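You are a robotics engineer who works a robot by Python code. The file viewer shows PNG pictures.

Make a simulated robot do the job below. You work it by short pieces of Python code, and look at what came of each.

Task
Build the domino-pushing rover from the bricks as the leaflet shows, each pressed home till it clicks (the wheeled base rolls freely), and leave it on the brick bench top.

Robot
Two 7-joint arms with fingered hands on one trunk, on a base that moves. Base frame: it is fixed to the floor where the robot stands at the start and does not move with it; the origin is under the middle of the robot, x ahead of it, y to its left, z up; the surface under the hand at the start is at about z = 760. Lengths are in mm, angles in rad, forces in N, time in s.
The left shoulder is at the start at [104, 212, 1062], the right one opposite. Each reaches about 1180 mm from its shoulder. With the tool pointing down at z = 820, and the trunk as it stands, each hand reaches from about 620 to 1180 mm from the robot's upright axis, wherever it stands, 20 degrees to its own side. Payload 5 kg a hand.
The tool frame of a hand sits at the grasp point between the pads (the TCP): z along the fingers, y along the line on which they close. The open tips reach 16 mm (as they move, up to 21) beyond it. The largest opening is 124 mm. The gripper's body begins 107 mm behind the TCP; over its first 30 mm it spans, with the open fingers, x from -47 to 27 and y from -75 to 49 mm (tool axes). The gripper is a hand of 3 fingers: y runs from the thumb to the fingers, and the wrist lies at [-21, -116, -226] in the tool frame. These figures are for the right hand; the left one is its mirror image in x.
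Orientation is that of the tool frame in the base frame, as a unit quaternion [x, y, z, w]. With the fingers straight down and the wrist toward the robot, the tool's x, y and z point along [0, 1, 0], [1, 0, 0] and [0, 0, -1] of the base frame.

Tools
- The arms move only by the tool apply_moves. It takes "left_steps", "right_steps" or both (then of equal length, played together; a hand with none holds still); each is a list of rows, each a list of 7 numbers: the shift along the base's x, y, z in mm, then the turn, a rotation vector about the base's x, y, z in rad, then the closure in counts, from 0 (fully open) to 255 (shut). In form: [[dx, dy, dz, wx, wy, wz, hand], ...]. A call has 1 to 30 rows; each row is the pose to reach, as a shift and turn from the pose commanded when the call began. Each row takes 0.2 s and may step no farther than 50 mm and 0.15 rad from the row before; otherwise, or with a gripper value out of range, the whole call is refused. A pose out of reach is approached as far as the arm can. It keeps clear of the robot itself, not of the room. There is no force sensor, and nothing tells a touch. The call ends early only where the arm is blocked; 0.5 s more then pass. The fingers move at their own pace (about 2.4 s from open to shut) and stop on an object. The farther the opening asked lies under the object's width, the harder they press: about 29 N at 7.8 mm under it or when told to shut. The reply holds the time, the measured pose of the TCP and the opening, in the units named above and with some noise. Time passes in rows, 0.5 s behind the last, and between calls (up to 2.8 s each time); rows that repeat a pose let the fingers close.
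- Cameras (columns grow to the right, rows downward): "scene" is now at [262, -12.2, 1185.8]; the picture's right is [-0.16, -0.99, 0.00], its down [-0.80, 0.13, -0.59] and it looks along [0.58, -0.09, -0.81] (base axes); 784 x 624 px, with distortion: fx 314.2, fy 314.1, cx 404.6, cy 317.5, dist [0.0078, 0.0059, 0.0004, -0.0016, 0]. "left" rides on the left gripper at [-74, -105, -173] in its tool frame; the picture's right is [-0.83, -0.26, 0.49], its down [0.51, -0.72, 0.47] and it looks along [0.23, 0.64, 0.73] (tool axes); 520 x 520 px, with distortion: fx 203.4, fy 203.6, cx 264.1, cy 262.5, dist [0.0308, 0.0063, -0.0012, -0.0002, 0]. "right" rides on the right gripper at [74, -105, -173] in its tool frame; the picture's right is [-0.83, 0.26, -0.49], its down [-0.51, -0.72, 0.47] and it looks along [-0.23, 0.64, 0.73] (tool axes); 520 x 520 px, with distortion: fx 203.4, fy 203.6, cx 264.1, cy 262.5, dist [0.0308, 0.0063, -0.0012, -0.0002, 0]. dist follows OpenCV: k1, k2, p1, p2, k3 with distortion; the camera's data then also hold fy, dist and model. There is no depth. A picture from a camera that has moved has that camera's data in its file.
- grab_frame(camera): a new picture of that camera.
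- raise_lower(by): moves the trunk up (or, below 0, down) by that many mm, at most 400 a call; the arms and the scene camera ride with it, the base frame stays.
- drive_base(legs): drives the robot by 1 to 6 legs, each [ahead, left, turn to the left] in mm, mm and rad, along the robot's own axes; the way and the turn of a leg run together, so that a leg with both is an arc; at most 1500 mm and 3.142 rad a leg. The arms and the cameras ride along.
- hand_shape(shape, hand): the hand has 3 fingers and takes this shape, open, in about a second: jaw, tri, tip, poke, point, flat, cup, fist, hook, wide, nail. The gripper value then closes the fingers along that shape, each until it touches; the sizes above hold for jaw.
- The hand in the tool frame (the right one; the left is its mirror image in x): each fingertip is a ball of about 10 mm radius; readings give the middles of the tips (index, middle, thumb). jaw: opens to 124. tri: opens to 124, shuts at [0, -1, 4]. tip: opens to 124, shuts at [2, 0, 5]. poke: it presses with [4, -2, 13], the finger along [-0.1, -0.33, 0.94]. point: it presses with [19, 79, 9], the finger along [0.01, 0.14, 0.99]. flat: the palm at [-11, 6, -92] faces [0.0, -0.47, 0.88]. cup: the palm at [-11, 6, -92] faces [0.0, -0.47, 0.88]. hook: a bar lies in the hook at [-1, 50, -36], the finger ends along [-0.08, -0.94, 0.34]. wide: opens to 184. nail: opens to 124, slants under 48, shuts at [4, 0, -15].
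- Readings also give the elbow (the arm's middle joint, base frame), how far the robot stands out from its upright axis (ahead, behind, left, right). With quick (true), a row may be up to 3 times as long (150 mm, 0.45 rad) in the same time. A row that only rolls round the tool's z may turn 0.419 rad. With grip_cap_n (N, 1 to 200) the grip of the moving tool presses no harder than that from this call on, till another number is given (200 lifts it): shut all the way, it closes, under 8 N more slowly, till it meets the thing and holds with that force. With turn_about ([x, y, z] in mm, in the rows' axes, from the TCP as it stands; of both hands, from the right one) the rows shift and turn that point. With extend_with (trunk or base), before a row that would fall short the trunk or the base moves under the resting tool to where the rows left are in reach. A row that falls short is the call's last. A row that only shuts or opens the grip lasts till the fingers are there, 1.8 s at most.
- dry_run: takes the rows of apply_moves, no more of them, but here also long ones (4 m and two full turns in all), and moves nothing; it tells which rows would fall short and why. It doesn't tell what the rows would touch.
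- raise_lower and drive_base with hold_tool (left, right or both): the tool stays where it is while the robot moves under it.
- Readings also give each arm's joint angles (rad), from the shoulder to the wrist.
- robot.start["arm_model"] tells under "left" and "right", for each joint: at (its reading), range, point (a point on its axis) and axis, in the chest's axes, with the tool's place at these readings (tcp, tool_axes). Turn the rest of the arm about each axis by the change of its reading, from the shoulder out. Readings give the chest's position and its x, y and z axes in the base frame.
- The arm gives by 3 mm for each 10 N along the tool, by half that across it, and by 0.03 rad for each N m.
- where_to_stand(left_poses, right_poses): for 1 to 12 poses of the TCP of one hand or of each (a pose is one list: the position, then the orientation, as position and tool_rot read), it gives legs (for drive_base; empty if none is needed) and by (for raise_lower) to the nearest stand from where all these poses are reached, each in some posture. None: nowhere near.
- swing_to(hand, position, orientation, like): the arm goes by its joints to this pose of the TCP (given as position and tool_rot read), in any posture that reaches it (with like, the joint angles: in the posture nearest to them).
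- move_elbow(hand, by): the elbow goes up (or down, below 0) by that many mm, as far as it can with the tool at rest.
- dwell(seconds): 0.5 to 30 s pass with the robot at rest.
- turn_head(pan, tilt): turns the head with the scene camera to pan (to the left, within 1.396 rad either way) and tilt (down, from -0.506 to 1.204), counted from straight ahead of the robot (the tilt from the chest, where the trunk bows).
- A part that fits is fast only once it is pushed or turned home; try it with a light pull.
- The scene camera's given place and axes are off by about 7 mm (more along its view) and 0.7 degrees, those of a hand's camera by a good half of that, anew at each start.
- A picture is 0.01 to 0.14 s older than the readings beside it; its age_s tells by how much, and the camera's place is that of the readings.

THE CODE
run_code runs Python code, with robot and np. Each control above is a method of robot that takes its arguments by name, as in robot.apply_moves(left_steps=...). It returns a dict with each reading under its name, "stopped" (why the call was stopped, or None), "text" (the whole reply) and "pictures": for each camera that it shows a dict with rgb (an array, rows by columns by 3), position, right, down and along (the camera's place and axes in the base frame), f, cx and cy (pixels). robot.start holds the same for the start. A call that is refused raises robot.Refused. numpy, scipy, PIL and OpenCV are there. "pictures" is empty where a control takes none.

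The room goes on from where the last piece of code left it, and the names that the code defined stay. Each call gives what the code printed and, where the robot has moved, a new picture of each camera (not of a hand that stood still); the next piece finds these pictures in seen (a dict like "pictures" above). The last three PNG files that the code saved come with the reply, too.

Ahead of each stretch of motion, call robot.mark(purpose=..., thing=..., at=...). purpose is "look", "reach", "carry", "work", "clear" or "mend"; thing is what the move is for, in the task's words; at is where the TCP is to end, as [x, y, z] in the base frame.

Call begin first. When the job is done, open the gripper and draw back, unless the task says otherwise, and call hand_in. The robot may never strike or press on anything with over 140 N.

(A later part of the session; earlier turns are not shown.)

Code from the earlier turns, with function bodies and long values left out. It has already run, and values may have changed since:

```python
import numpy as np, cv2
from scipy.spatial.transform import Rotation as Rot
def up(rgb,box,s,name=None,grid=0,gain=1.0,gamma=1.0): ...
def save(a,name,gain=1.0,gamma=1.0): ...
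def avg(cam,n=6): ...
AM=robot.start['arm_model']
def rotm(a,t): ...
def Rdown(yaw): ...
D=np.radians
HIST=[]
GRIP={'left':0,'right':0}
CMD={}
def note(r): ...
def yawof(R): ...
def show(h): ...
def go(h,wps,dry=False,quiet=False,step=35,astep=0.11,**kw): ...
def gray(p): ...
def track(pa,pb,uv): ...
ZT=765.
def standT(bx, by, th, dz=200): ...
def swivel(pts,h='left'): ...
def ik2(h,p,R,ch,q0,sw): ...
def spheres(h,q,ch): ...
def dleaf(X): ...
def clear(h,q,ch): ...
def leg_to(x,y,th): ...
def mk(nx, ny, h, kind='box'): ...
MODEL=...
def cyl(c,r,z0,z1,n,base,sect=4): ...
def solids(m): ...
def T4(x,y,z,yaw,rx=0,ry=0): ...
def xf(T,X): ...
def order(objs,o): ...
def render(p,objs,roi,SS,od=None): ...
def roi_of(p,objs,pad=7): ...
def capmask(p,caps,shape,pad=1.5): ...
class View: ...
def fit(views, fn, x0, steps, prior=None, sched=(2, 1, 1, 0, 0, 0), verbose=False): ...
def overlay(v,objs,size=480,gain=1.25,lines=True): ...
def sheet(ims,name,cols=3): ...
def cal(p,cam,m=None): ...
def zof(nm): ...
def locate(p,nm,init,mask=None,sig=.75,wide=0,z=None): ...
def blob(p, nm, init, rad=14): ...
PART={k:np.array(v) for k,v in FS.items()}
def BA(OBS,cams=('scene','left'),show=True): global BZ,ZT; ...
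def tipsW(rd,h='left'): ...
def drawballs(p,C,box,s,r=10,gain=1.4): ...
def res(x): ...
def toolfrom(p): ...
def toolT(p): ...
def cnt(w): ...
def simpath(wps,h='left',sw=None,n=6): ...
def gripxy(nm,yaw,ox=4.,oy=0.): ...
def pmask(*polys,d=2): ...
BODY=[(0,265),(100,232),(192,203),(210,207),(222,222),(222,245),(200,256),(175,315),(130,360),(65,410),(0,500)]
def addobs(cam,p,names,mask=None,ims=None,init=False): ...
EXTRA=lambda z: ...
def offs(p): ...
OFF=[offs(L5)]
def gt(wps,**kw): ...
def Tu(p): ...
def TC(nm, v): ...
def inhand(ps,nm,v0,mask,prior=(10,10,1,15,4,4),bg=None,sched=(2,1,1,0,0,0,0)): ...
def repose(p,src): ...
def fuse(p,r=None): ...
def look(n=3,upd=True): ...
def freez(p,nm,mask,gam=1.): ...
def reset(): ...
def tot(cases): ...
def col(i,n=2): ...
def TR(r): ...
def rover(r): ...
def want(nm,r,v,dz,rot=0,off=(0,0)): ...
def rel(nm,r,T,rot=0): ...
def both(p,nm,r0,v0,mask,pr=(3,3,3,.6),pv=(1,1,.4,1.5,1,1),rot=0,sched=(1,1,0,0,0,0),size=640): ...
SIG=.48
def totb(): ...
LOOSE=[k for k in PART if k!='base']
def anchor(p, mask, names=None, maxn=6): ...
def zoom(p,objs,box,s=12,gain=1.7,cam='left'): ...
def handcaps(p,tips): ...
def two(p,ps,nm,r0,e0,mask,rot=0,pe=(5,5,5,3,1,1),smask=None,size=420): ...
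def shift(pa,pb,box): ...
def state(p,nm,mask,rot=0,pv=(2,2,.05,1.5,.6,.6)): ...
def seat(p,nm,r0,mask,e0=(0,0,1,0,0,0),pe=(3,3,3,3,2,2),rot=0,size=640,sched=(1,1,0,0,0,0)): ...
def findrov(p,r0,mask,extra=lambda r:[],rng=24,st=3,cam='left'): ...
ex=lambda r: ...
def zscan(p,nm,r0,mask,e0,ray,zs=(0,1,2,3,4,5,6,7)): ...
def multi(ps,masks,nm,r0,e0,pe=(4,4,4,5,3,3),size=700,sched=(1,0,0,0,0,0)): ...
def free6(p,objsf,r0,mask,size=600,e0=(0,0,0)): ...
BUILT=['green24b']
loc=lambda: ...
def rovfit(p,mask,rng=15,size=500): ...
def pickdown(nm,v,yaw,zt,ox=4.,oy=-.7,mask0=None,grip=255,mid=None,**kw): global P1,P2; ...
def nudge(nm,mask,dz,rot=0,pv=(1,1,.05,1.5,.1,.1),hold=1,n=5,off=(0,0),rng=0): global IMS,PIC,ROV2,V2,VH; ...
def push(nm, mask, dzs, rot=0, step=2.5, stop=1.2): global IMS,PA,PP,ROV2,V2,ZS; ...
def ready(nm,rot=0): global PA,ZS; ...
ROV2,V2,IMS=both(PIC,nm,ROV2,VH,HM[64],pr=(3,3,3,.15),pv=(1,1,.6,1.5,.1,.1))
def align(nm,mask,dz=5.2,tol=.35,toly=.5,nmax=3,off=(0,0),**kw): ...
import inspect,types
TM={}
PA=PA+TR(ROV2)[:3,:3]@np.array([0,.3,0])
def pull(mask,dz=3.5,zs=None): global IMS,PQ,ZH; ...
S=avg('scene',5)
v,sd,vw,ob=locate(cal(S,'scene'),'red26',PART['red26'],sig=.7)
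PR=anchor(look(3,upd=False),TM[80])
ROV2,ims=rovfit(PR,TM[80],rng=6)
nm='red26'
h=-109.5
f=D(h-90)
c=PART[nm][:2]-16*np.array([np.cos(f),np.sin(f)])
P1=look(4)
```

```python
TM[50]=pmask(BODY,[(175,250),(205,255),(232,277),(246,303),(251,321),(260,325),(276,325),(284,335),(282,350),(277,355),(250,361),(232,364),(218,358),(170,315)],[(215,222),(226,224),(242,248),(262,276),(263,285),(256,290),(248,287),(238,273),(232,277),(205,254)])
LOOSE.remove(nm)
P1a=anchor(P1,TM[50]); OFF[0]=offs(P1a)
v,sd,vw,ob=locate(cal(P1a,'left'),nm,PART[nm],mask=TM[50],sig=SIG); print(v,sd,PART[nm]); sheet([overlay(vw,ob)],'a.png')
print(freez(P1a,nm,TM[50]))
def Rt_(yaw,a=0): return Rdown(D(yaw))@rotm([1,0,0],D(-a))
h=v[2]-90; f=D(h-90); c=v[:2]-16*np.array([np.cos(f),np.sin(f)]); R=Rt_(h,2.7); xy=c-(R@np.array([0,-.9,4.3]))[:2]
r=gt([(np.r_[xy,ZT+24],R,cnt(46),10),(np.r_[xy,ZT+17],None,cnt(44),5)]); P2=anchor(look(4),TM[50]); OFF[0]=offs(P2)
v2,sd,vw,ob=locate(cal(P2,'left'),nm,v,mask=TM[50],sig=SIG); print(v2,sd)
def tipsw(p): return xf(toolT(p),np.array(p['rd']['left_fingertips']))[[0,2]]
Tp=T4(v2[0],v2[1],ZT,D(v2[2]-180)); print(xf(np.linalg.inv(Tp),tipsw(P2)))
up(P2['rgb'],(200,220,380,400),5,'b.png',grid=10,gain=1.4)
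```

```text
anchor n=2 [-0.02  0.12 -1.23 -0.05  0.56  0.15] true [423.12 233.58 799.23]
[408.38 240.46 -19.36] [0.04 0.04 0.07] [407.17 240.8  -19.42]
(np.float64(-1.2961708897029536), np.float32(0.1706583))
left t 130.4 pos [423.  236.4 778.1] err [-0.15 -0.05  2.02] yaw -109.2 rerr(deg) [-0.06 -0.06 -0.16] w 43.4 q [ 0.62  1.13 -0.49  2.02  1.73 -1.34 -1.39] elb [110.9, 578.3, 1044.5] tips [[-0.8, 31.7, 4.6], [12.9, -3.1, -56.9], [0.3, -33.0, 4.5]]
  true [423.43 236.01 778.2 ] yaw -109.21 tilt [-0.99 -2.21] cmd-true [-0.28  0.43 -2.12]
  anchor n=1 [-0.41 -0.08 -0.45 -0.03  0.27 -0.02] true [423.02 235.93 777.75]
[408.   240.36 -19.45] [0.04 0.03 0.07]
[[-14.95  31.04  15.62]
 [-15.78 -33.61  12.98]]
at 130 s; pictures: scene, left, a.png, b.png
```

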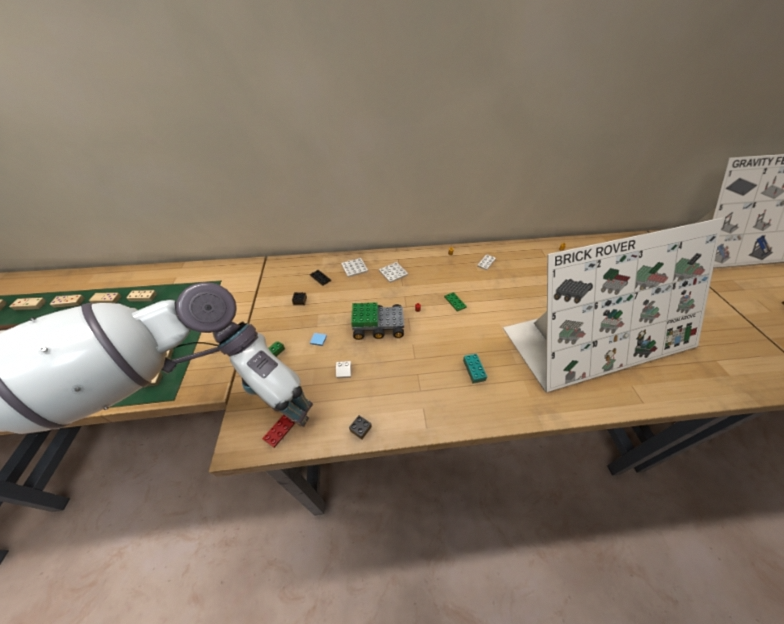

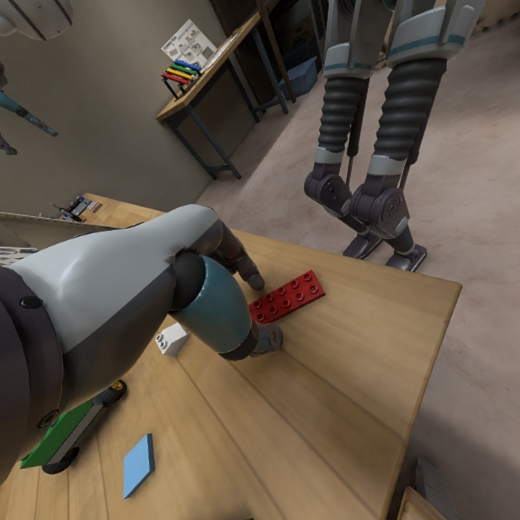

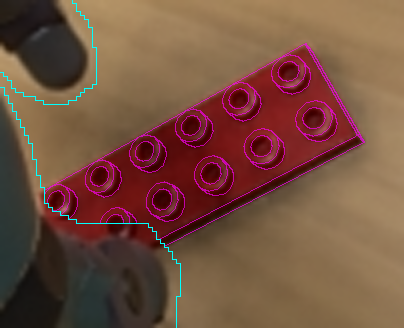

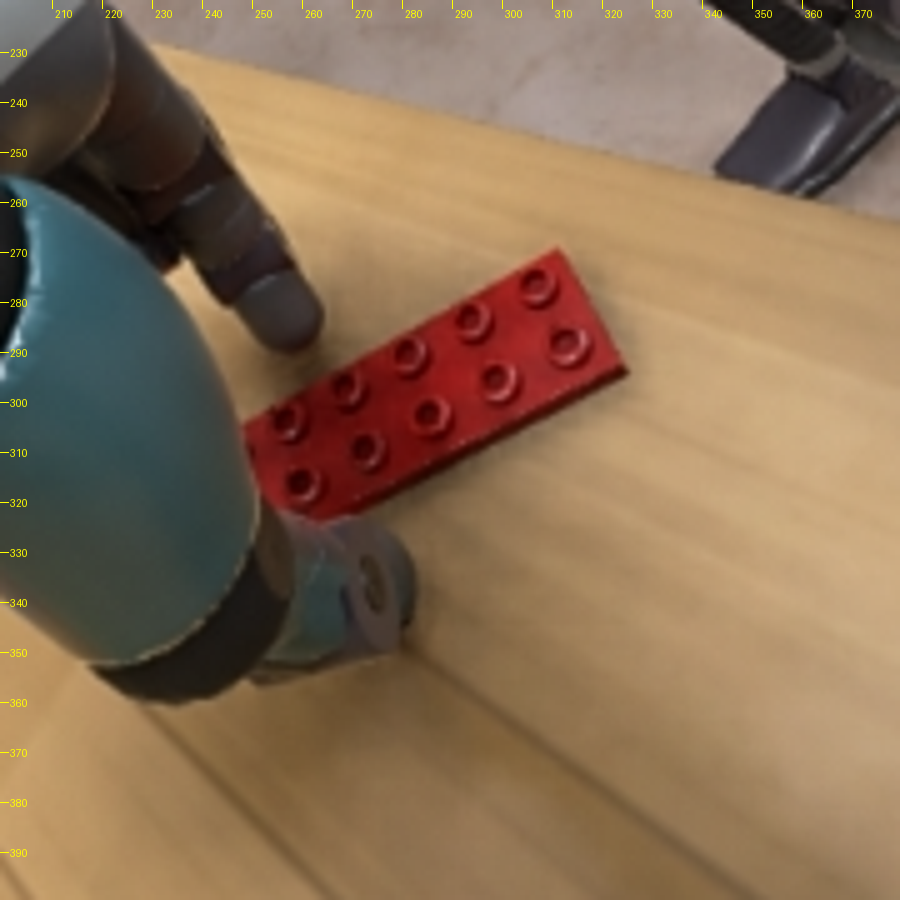

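```python
h=v2[2]-90; f=D(h-90); c=v2[:2]-16*np.array([np.cos(f),np.sin(f)]); R=Rt_(h,1.2); xy=c-(R@np.array([0,-.7,4.5]))[:2]
r=gt([(np.r_[xy,ZT+15.3],R,cnt(41),2)]); P2=anchor(look(4),TM[50]); OFF[0]=offs(P2)
v2,sd,vw,ob=locate(cal(P2,'left'),nm,v2,mask=TM[50],sig=SIG); print(v2,sd)
Tp=T4(v2[0],v2[1],ZT,D(v2[2]-180)); print(xf(np.linalg.inv(Tp),tipsw(P2)))
```

```text
left t 131.2 pos [422.8 232.5 775.9] err [-0.21 -2.47  3.39] yaw -109.1 rerr(deg) [ 0.12 -0.25  0.19] w 39.4 q [ 0.62  1.13 -0.5   2.04  1.7  -1.34 -1.36] elb [110.6, 577.0, 1042.5] tips [[-0.8, 26.6, 5.9], [13.2, -4.6, -58.0], [-0.4, -25.4, 2.9]]
  true [422.95 232.75 775.96] yaw -109.18 tilt [-0.33 -0.96] cmd-true [ 0.06  2.22 -3.45]
  anchor n=1 [-0.14  0.61 -0.53 -0.01  0.29  0.33] true [422.81 233.35 775.43]
[408.08 240.33 -19.43] [0.05 0.04 0.09]
[[-15.54  28.38  11.13]
 [-15.69 -23.66  13.2 ]]
at 131 s; pictures: scene, left
```

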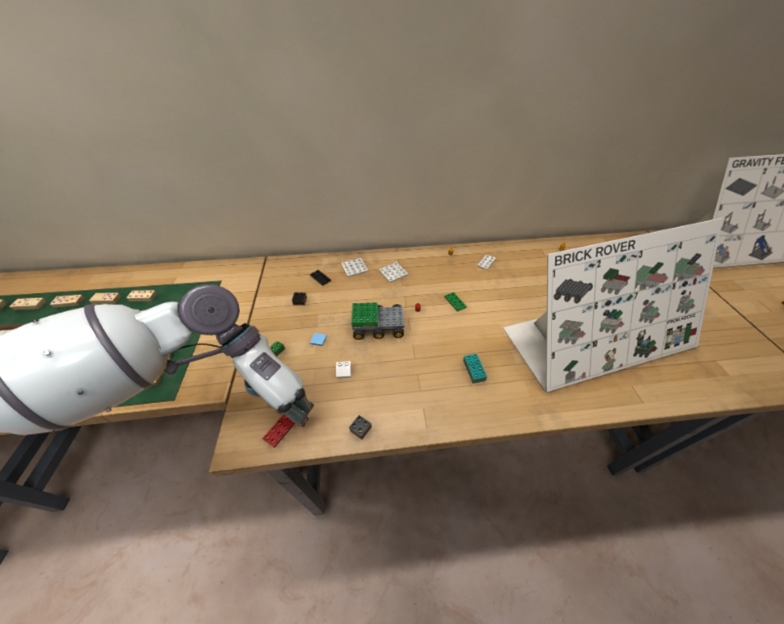

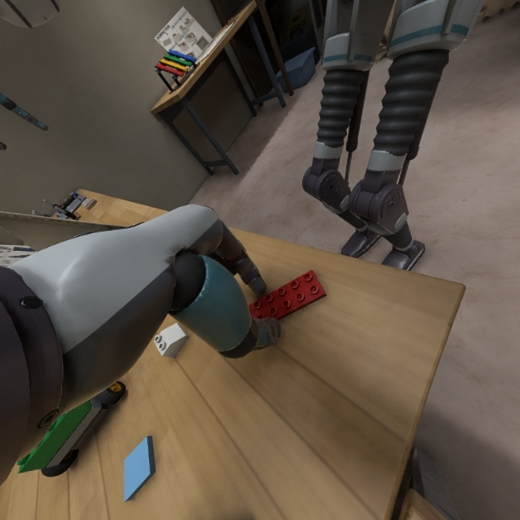

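```python
g=robot.grab_frame(camera='left'); print({k:v for k,v in g.items() if k not in('pictures','text')})
ims=drawballs(cal(P2,'left'),tipsw(P2),(215,240,335,360),8); print(type(ims)); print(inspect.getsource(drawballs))
try: ims.save('a.png')
except Exception as e: save(ims,'a.png')
for r in HIST[-12:]: print(r['t'],r['left_width'],r['left_fingertips'])
```

```text
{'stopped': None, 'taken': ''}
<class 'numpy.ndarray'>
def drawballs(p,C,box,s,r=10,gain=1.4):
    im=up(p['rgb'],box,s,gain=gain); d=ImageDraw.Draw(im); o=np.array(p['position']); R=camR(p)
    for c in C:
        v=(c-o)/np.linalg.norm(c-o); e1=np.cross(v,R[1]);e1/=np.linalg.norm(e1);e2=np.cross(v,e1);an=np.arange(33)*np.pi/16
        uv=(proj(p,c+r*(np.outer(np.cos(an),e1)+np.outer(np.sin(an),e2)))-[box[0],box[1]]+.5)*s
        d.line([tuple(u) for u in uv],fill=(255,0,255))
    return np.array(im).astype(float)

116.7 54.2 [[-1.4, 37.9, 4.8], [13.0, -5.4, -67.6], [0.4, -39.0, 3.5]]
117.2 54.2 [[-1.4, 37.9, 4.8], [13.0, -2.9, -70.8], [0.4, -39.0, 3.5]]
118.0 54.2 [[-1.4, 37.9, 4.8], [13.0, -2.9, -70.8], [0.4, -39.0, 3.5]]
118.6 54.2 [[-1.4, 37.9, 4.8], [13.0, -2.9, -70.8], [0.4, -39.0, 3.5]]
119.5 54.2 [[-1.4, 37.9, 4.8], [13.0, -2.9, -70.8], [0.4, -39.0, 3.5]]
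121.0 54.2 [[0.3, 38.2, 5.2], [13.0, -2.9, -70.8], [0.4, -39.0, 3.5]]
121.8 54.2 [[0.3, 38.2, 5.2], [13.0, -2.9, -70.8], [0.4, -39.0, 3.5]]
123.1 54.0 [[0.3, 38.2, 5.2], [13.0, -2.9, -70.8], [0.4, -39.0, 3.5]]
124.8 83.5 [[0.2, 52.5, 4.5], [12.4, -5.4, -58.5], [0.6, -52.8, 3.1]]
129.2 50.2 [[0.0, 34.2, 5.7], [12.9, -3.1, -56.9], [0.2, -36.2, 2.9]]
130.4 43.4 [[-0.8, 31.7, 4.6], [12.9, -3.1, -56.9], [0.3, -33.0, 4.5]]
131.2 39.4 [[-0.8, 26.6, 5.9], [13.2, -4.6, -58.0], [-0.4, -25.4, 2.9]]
at 131 s; pictures: a.png
```

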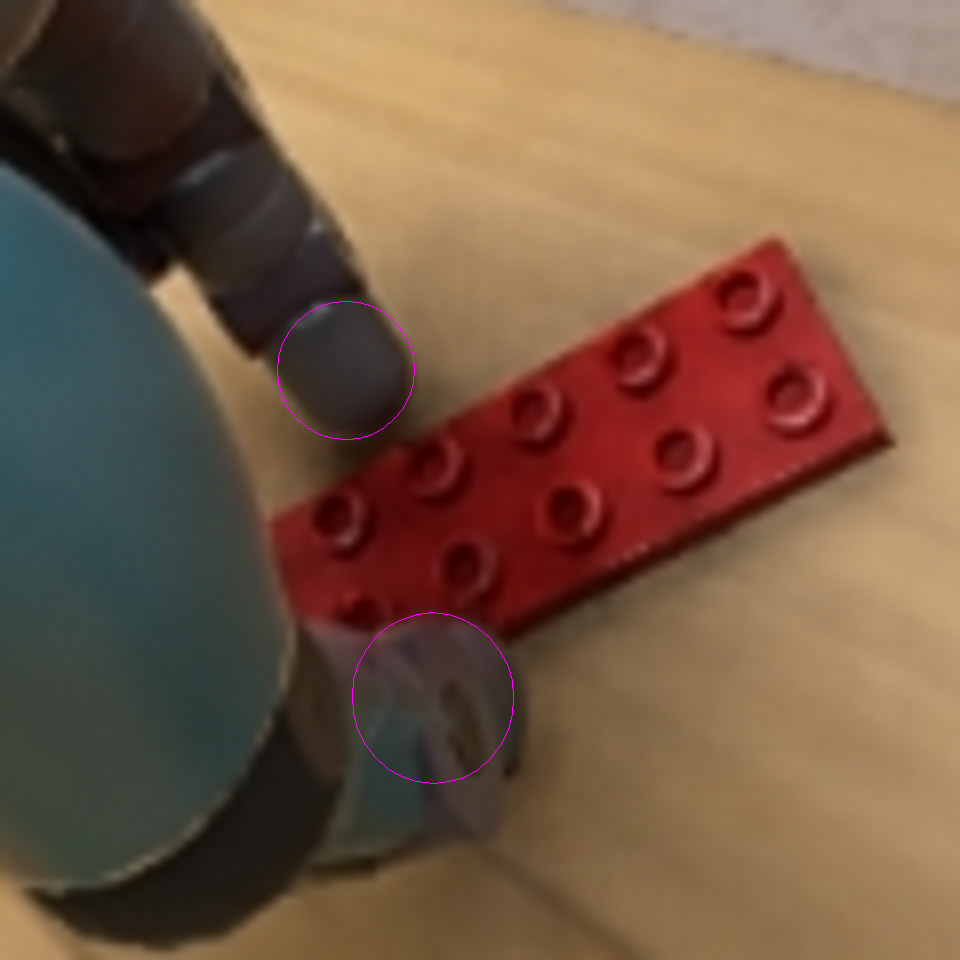

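```python
p=avg('left',5); print(toolfrom(p)[0],p['psd'],p['sd'])
P2=anchor(fuse(p),TM[50]); v2,sd,vw,ob=locate(cal(P2,'left'),nm,v2,mask=TM[50],sig=SIG); print(v2,sd)
save(drawballs(cal(P2,'left'),tipsw(P2),(215,240,335,360),8),'a.png')
```

```text
[423.78 232.46 775.77] [0. 0. 0.] 3.0272794
  anchor n=1 [-0.14  0.6  -0.53 -0.01  0.29  0.33] true [422.81 233.35 775.43]
[408.08 240.32 -19.45] [0.05 0.05 0.09]
at 131 s; pictures: a.png
```

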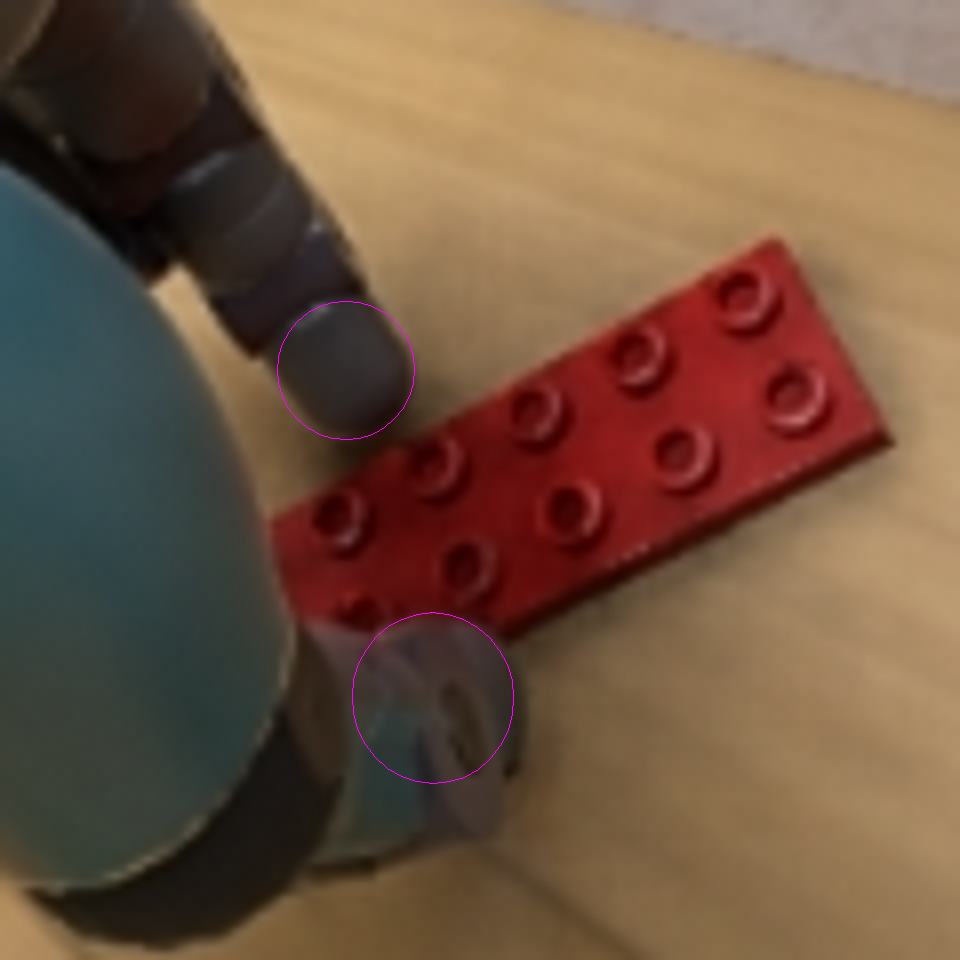

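```python
r=gt([(None,None,255),(None,None,None)]); P3=anchor(look(5,upd=False),TM[50])
v3,sd,vw,ob=locate(cal(P3,'left'),nm,v2,mask=TM[50],sig=SIG); print(v3,sd)
Tp=T4(v3[0],v3[1],ZT,D(v3[2]-180)); print(xf(np.linalg.inv(Tp),tipsw(P3)))
up(P3['rgb'],(200,220,380,400),5,'b.png',grid=10,gain=1.4)
```

```text
left t 132.7 pos [422.4 234.4 778.5] err [-0.61 -0.57  5.99] yaw -109.1 rerr(deg) [ 0.12 -0.25  0.19] w 16.7 q [ 0.62  1.13 -0.5   2.04  1.7  -1.34 -1.36] elb [114.3, 576.5, 1045.6] tips [[-2.3, 16.6, 4.9], [12.8, -3.8, -59.6], [-0.3, -22.3, 4.5]]
  true [422.81 234.39 777.88] yaw -109.15 tilt [-0.27 -0.99] cmd-true [ 0.2   0.58 -5.37]
  anchor n=1 [-0.69 -0.38 -0.6  -0.05  0.35 -0.18] true [422.12 234.01 777.28]
[407.84 241.65 -19.24] [0.05 0.05 0.1 ]
[[-13.73  19.2   13.8 ]
 [-15.68 -19.71  13.5 ]]
at 133 s; pictures: scene, left, b.png
```

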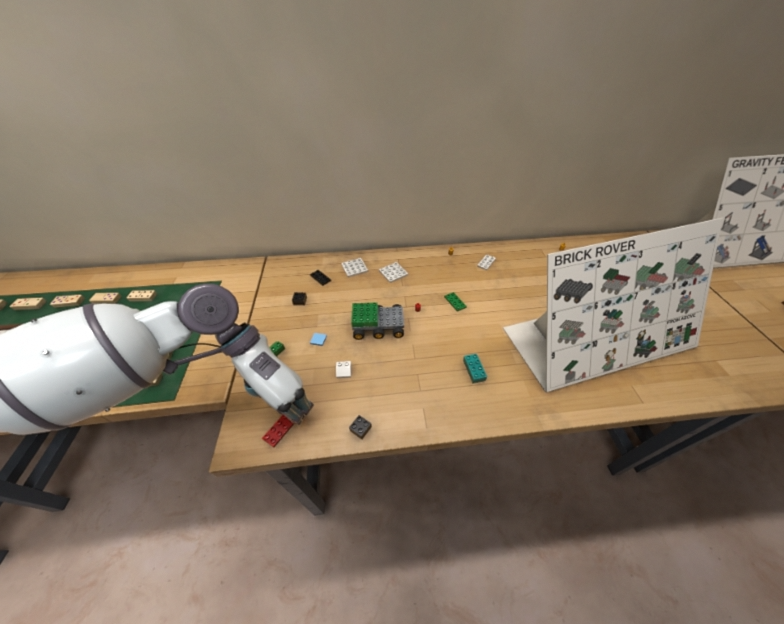

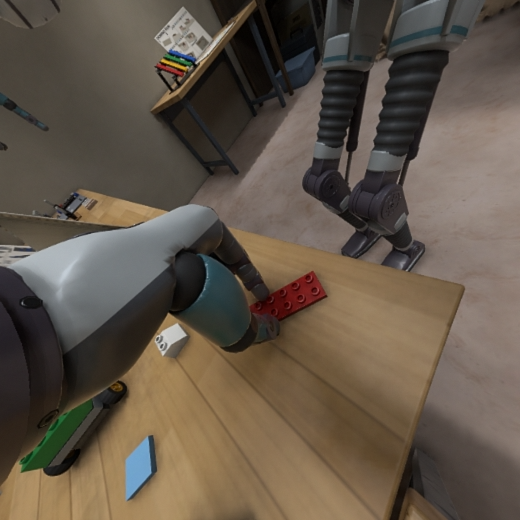

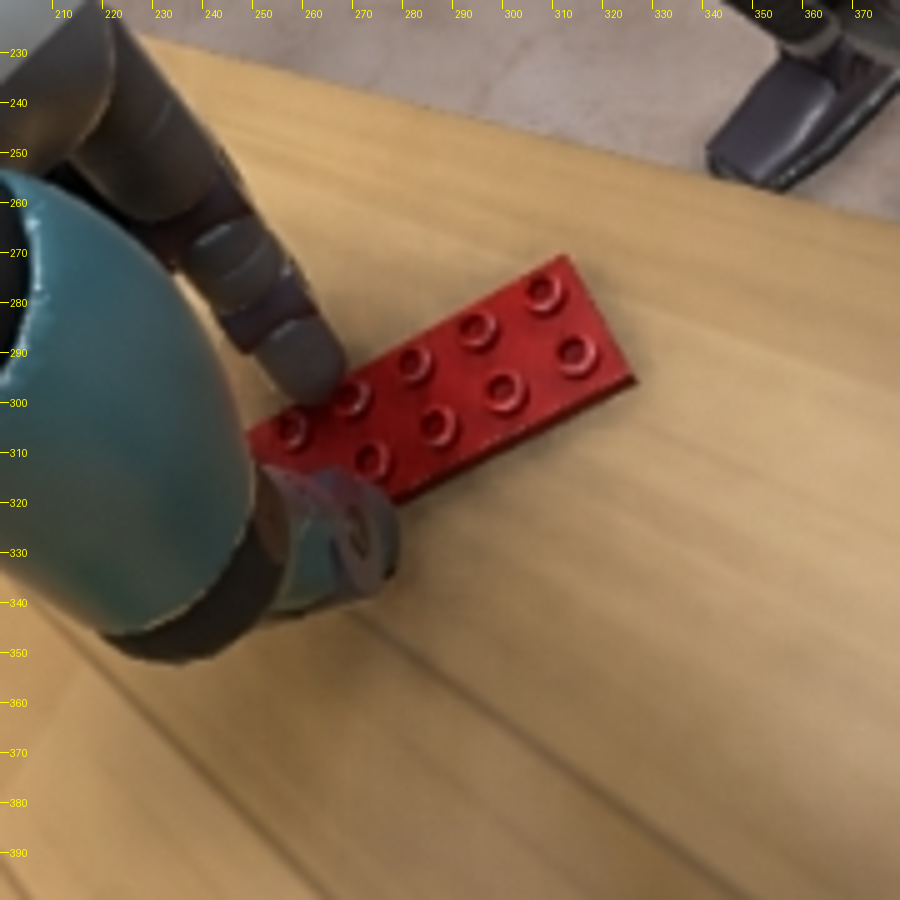

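```python
robot.mark(purpose='mend',thing='red 2x6 plate',at=[float(xy[0]),float(xy[1]),float(ZT+12)])
h=v3[2]-90; f=D(h-90); c=v3[:2]-16*np.array([np.cos(f),np.sin(f)]); R=Rt_(h,.8); xy=c-(R@np.array([-.6,-1.,4.5]))[:2]
OFF[0]=(np.array([0.1,1.5,-2.2]),OFF[0][1])
r=gt([(np.r_[xy,ZT+17],R,cnt(45)),(None,None,None),(np.r_[xy,ZT+11.5],None,None,2.8),(None,None,None)]); P2=anchor(look(4,upd=False),TM[50])
v2,sd,vw,ob=locate(cal(P2,'left'),nm,v3,mask=TM[50],sig=SIG); print(v2,sd)
Tp=T4(v2[0],v2[1],ZT,D(v2[2]-180)); print(xf(np.linalg.inv(Tp),tipsw(P2)))
save(drawballs(cal(P2,'left'),tipsw(P2),(215,240,335,360),8),'a.png')
```

```text
left t 134.2 pos [424.8 233.4 775.8] err [ 1.5  -3.39  7.62] yaw -109.0 rerr(deg) [ 0.16 -0.09  0.39] w 56.0 q [ 0.63  1.13 -0.5   2.03  1.69 -1.34 -1.36] elb [108.7, 577.9, 1043.2] tips [[0.3, 39.5, 3.9], [12.7, -4.4, -56.7], [0.3, -35.9, 2.5]]
  true [424.57 233.56 775.55] yaw -109.06 tilt [-0.25 -0.68] cmd-true [-1.27  3.24 -7.37]
  anchor n=1 [-0.95 -0.57 -0.77 -0.06  0.42 -0.25] true [423.62 232.99 774.78]
[408.73 241.05 -19.22] [0.04 0.03 0.07]
[[-17.12  42.25  12.51]
 [-16.92 -33.16  12.94]]
at 134 s; pictures: scene, left, a.png
```

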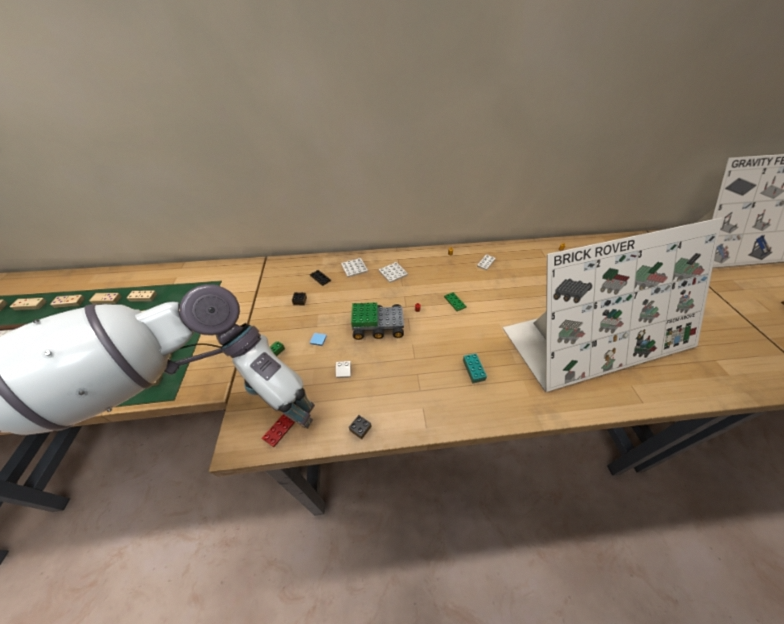

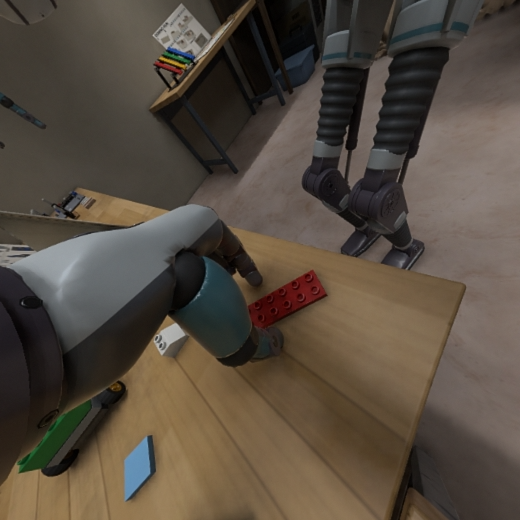

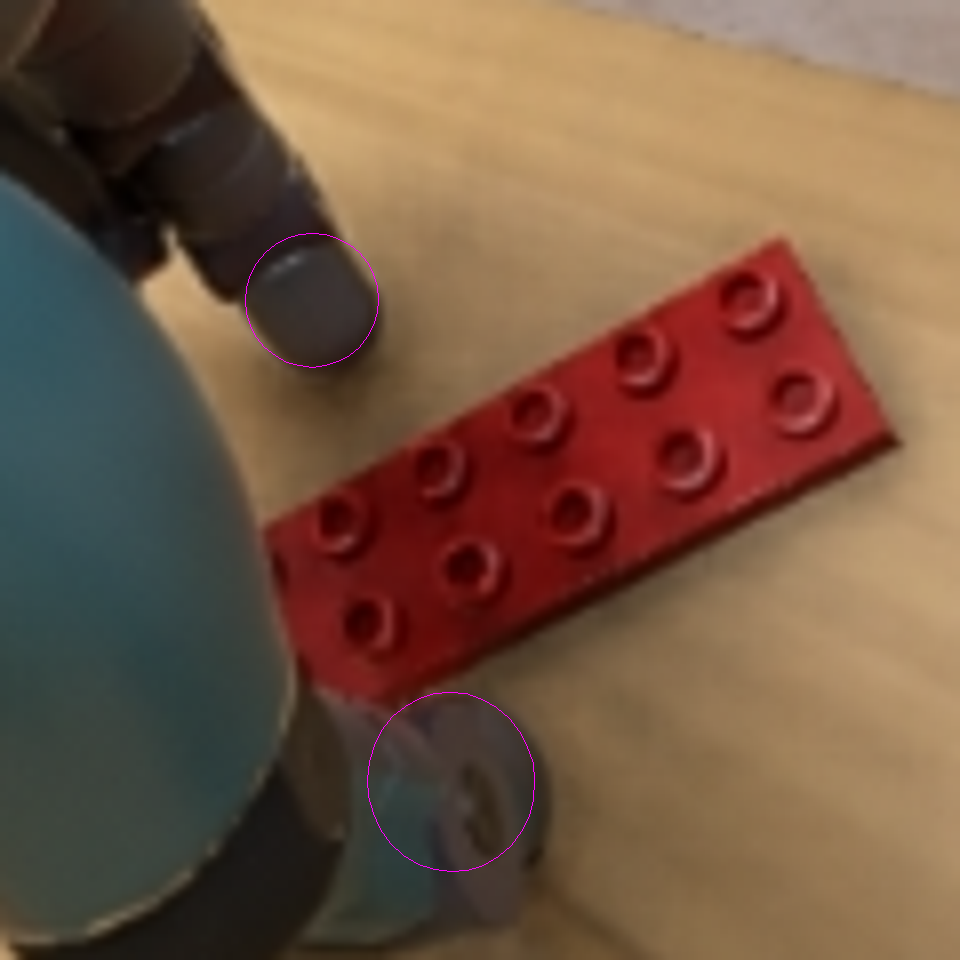

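```python
p0,R0=CMD['left']
r=go('left',[(p0+[.5,-.3,4.],None,255),(None,None,None),(None,None,None),(None,None,None)],grip_cap_n=10); P3=anchor(look(5,upd=False),TM[50])
v3,sd,vw,ob=locate(cal(P3,'left'),nm,v2,mask=TM[50],sig=SIG); print(v3,sd)
Tp=T4(v3[0],v3[1],ZT,D(v3[2]-180)); print(xf(np.linalg.inv(Tp),tipsw(P3)))
up(P3['rgb'],(200,220,380,400),5,'b.png',grid=10,gain=1.4)
```

```text
left t 135.6 pos [426.4 236.3 778.4] err [ 2.6  -0.19  6.22] yaw -109.1 rerr(deg) [ 0.36 -0.24  0.28] w 27.6 q [ 0.63  1.13 -0.5   2.03  1.69 -1.34 -1.36] elb [113.6, 575.7, 1042.9] tips [[-1.2, 20.5, 5.0], [12.7, -4.4, -56.7], [0.1, -31.9, 4.0]]
  true [426.22 235.87 777.82] yaw -109.14 tilt [-0.2  -0.63] cmd-true [-2.42  0.63 -5.64]
  anchor n=1 [-1.13 -0.34 -1.13 -0.06  0.55 -0.14] true [425.09 235.52 776.69]
[408.26 246.51 -15.3 ] [0.04 0.04 0.07]
[[-16.56  26.59  13.05]
 [-21.37 -25.61  13.44]]
at 136 s; pictures: scene, left, b.png
```

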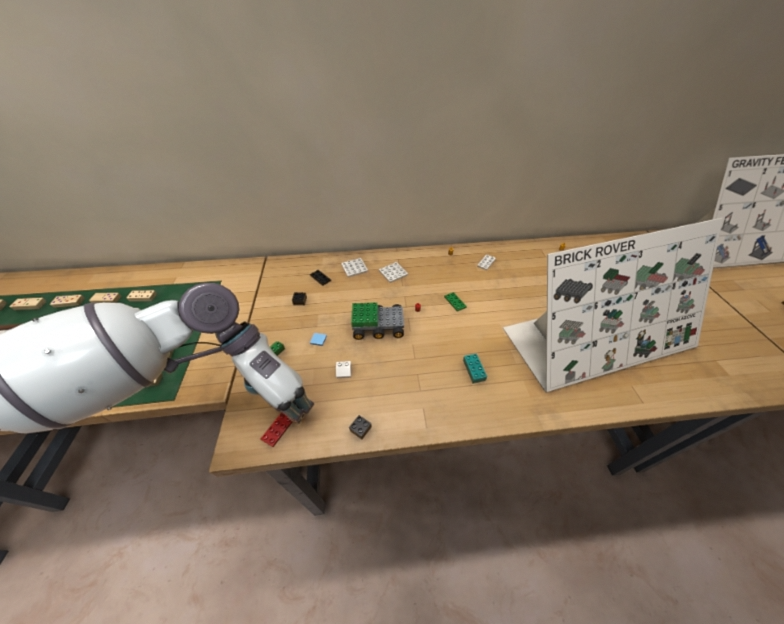

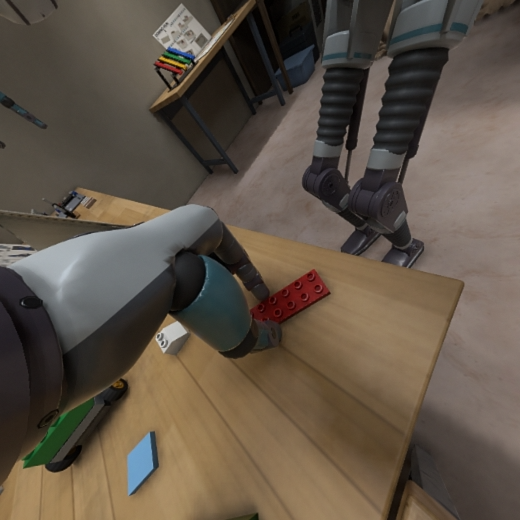

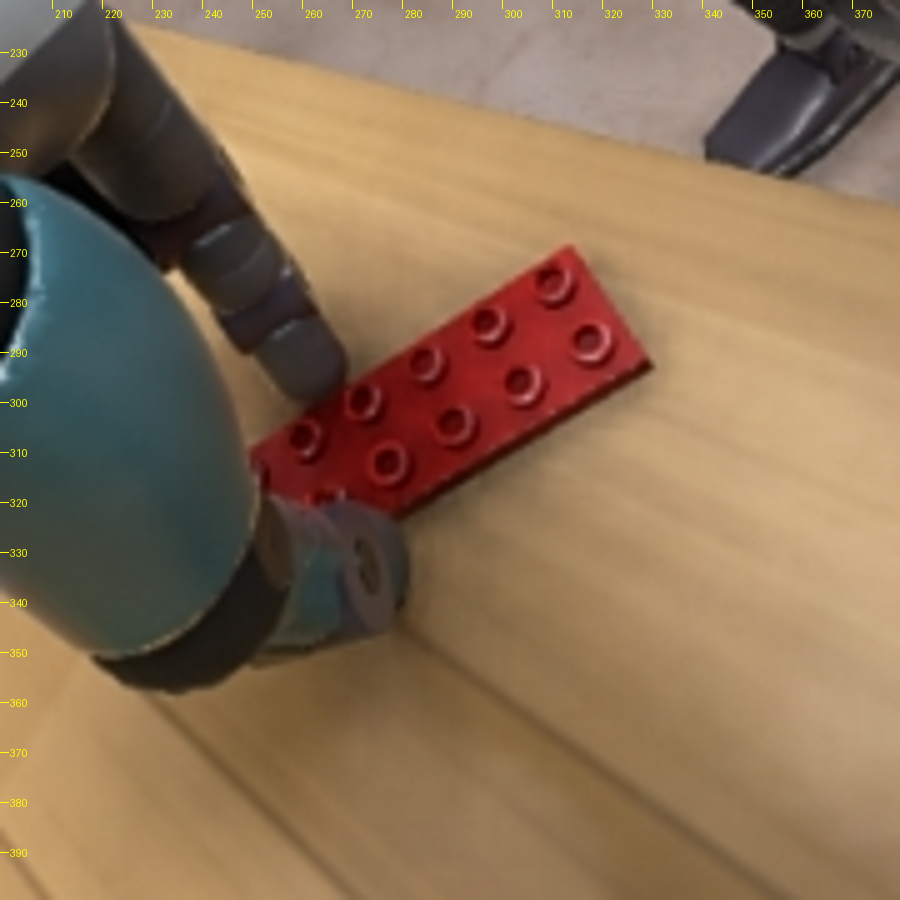

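```python
p0,R0=CMD['left']
r=go('left',[(p0+[0,0,3.8],None,255,1.3),(None,None,None),(None,None,None)]); P3=anchor(look(5,upd=False),TM[50])
v3,sd,vw,ob=locate(cal(P3,'left'),nm,v3,mask=TM[50],sig=SIG); print(v3,sd)
Tp=T4(v3[0],v3[1],ZT,D(v3[2]-180)); print(xf(np.linalg.inv(Tp),tipsw(P3)))
save(drawballs(cal(P3,'left'),tipsw(P3),(215,240,335,360),8),'a.png')
```

```text
left t 136.9 pos [425.8 235.8 778.2] err [ 2.   -0.69  2.22] yaw -109.1 rerr(deg) [-0.22 -0.26  0.28] w 17.1 q [ 0.63  1.13 -0.49  2.03  1.71 -1.34 -1.37] elb [108.8, 578.0, 1043.8] tips [[-2.3, 13.0, 4.6], [13.1, -4.0, -62.4], [0.1, -26.9, 3.3]]
  true [425.65 235.57 778.76] yaw -109.12 tilt [-0.27 -1.2 ] cmd-true [-1.85  0.93 -2.79]
  anchor n=1 [-0.83 -0.15 -0.95 -0.05  0.49 -0.04] true [424.82 235.42 777.82]
[408.22 246.32 -16.18] [0.04 0.04 0.09]
[[-16.03  18.81  14.62]
 [-20.47 -20.94  15.06]]
at 137 s; pictures: scene, left, a.png
```

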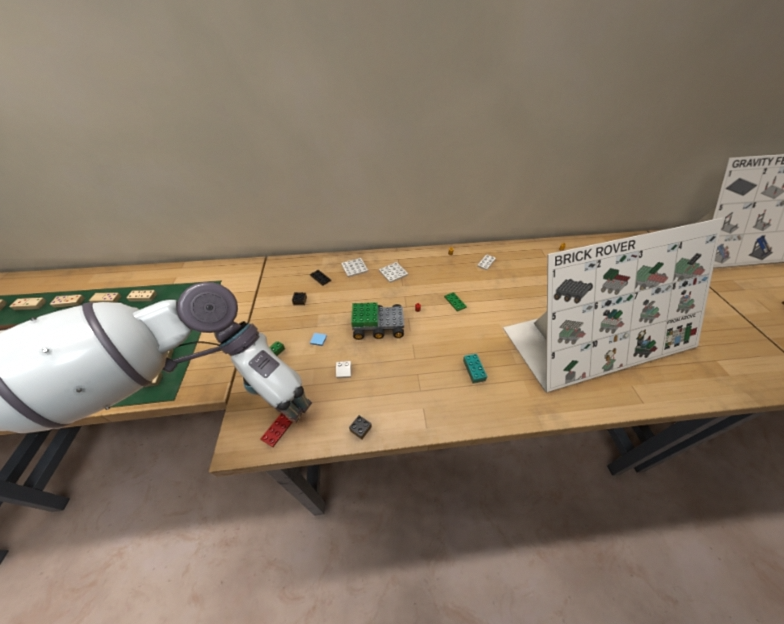

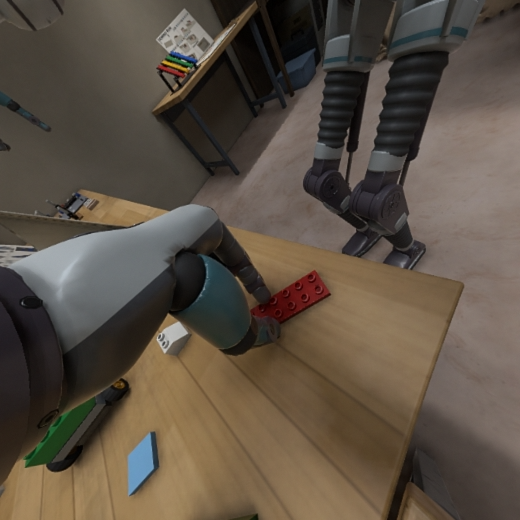

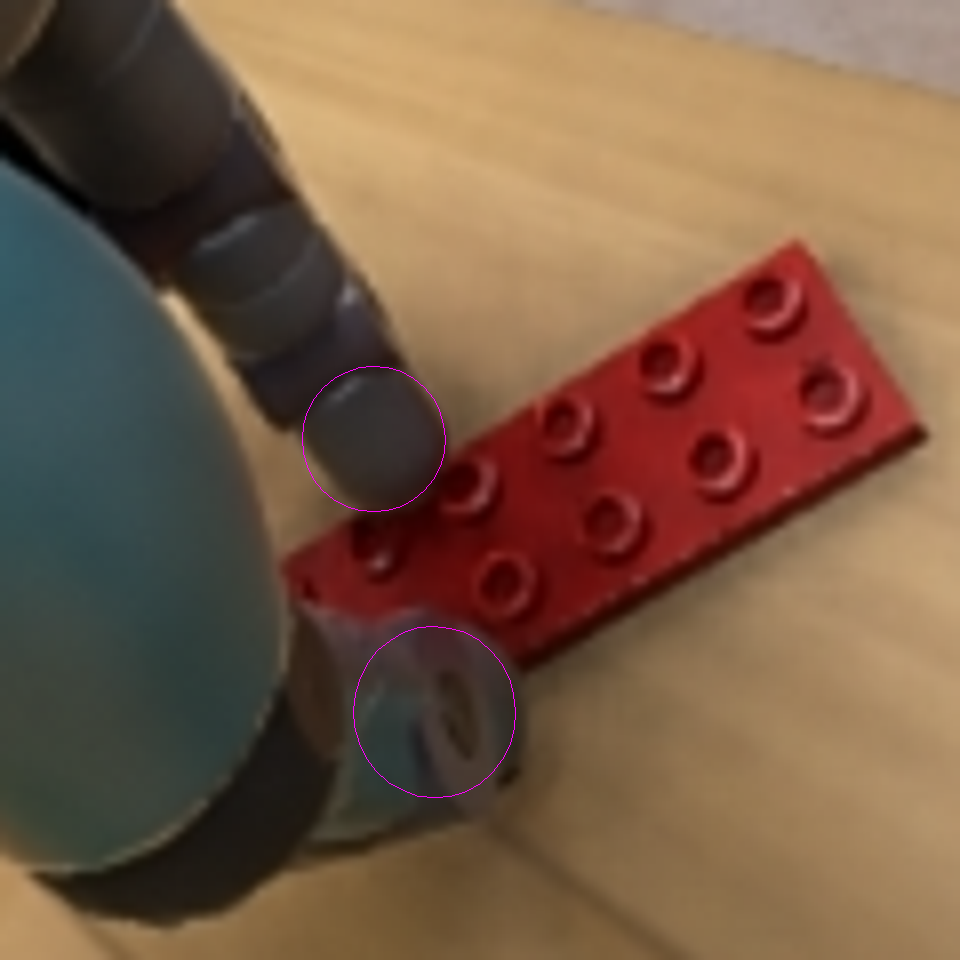

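```python
robot.mark(purpose='carry',thing='red 2x6 plate',at=[703.,89.,815.])
p0,R0=CMD['left']
r=go('left',[(p0+[0,0,10],None,None,3.4)]); P4=anchor(look(5,upd=False),TM[50])
TM[20]=pmask(BODY,[(175,250),(205,255),(232,277),(246,303),(251,312),(262,314),(274,317),(281,328),(280,338),(274,343),(250,349),(234,354),(218,349),(170,315)],[(215,222),(226,224),(242,248),(260,274),(270,292),(268,300),(261,303),(252,298),(240,280),(232,277),(205,254)])
E=np.linalg.inv(Tu(P3))@T4(v3[0],v3[1],ZT,D(v3[2]-180)); 
def vof(nm,E):
    h=MODEL[nm]['h']/2; c=xf(E,[0,0,h]); yaw=np.arctan2(E[1,0],E[0,0]); rv=Rot.from_matrix(E[:3,:3]@rotm([0,0,1],-yaw)).as_rotvec()
    return np.r_[c[0],c[1],c[2]-h,np.degrees([yaw,rv[0],rv[1]])]
V0=vof(nm,E); print(V0)
VH,ims=inhand([P4],nm,V0,TM[20],prior=(5,5,8,8,8,8))
sheet(ims+[drawballs(cal(P4,'left'),tipsw(P4),(215,240,335,360),5)],'a.png',2); print((Tu(P4)@TC(nm,VH))[:3,3]-[0,0,ZT])
```

```text
left t 138.0 pos [423.6 235.1 788.3] err [-0.2  -1.39  2.32] yaw -109.1 rerr(deg) [-0.3  -0.01  0.28] w 7.0 q [ 0.63  1.14 -0.49  2.05  1.72 -1.35 -1.36] elb [111.6, 579.9, 1047.8] tips [[-2.8, 9.9, 5.8], [12.2, -4.6, -57.6], [-0.6, -18.3, 3.1]]
  true [423.8  234.65 788.03] yaw -109.21 tilt [-0.44 -1.19] cmd-true [-0.    1.85 -2.06]
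  anchor n=2 [ 0.09  0.22 -1.58 -0.04  0.62  0.22] true [423.89 234.87 786.45]
[ -5.2  -19.29 -18.8  -87.07  -0.11   1.23]
inhand red26 [ -6.63 -18.52 -21.25 -87.92   0.81  17.14] +- [0.22 0.14 0.4  0.43 0.54 0.54] rms [14.1]
[408.76 247.65   6.33]
at 138 s; pictures: scene, left, a.png
```

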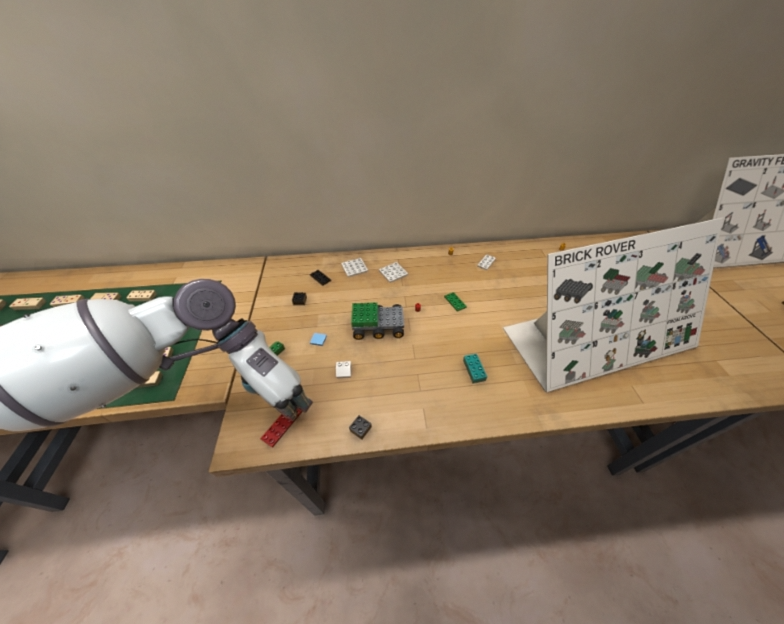

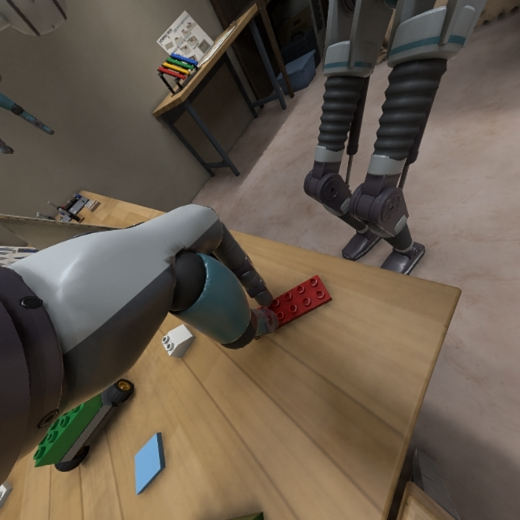

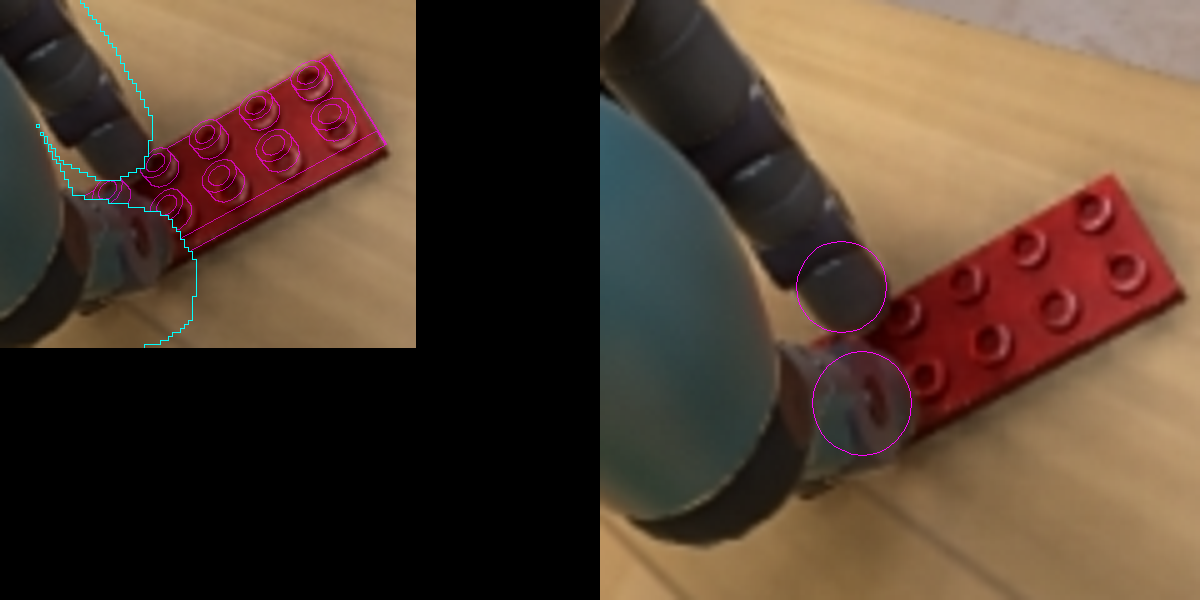

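```python
robot.mark(purpose='mend',thing='red 2x6 plate',at=[424.,240.,float(ZT+18)])
p0,R0=CMD['left']
r=go('left',[(p0+[0,0,10],None,cnt(30))],quiet=True)
r=note(robot.hand_shape(shape='nail',hand='left')); GRIP['left']=0; print(r['text'][:600]); show('left')
P1=anchor(look(4),TM[124])
v,sd,vw,ob=locate(cal(P1,'left'),nm,v3,mask=TM[124],sig=SIG); print(v,sd)
up(P1['rgb'],(150,180,400,430),4,'a.png',grid=10,gain=1.3)
```

```text
t: 139.8
left_position: [424.3, 234.6, 798.4]
left_tool_rot: [0.986, -0.166, -0.002, 0.012]
left_width: 112.8
left_shape: nail
left_fingertips: [[-0.2, 69.7, 2.7], [12.1, -4.3, -57.1], [0.2, -70.6, 2.3]]
left_joint angles: [0.637, 1.15, -0.478, 2.056, 1.728, -1.356, -1.347]
left_elbow: [112.5, 578.1, 1050.8]
right_position: [657.2, -756.5, 1040.1]
right_tool_rot: [0.743, 0.659, 0.089, 0.075]
right_width: 123.7
right_shape: jaw
right_fingertips: [[9.5, 70.7, 4.1], [-16.6, 72.1, 5.6], [-0.1, -72.1, 2.1]]
right_joint angles: [0.227, 1.412, 0.335, 1.67, -1.85, 0.822, -2.925]
right_elbow: [49.1, -7
left t 139.8 pos [424.3 234.6 798.4] err [ 0.5  -1.89  2.42] yaw -109.1 rerr(deg) [-0.41  0.01  0.28] w 112.8 q [ 0.64  1.15 -0.48  2.06  1.73 -1.36 -1.35] elb [112.5, 578.1, 1050.8] tips [[-0.2, 69.7, 2.7], [12.1, -4.3, -57.1], [0.2, -70.6, 2.3]]
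  true [424.42 234.79 797.98] yaw -109.17 tilt [-0.45 -1.19] cmd-true [-0.62  1.71 -2.01]
  anchor n=2 [ 0.21  0.12 -0.92 -0.04  0.44  0.16] true [424.62 234.91 797.06]
[408.24 244.68 -18.41] [0.04 0.03 0.05]
at 142 s; pictures: scene, left, a.png
```

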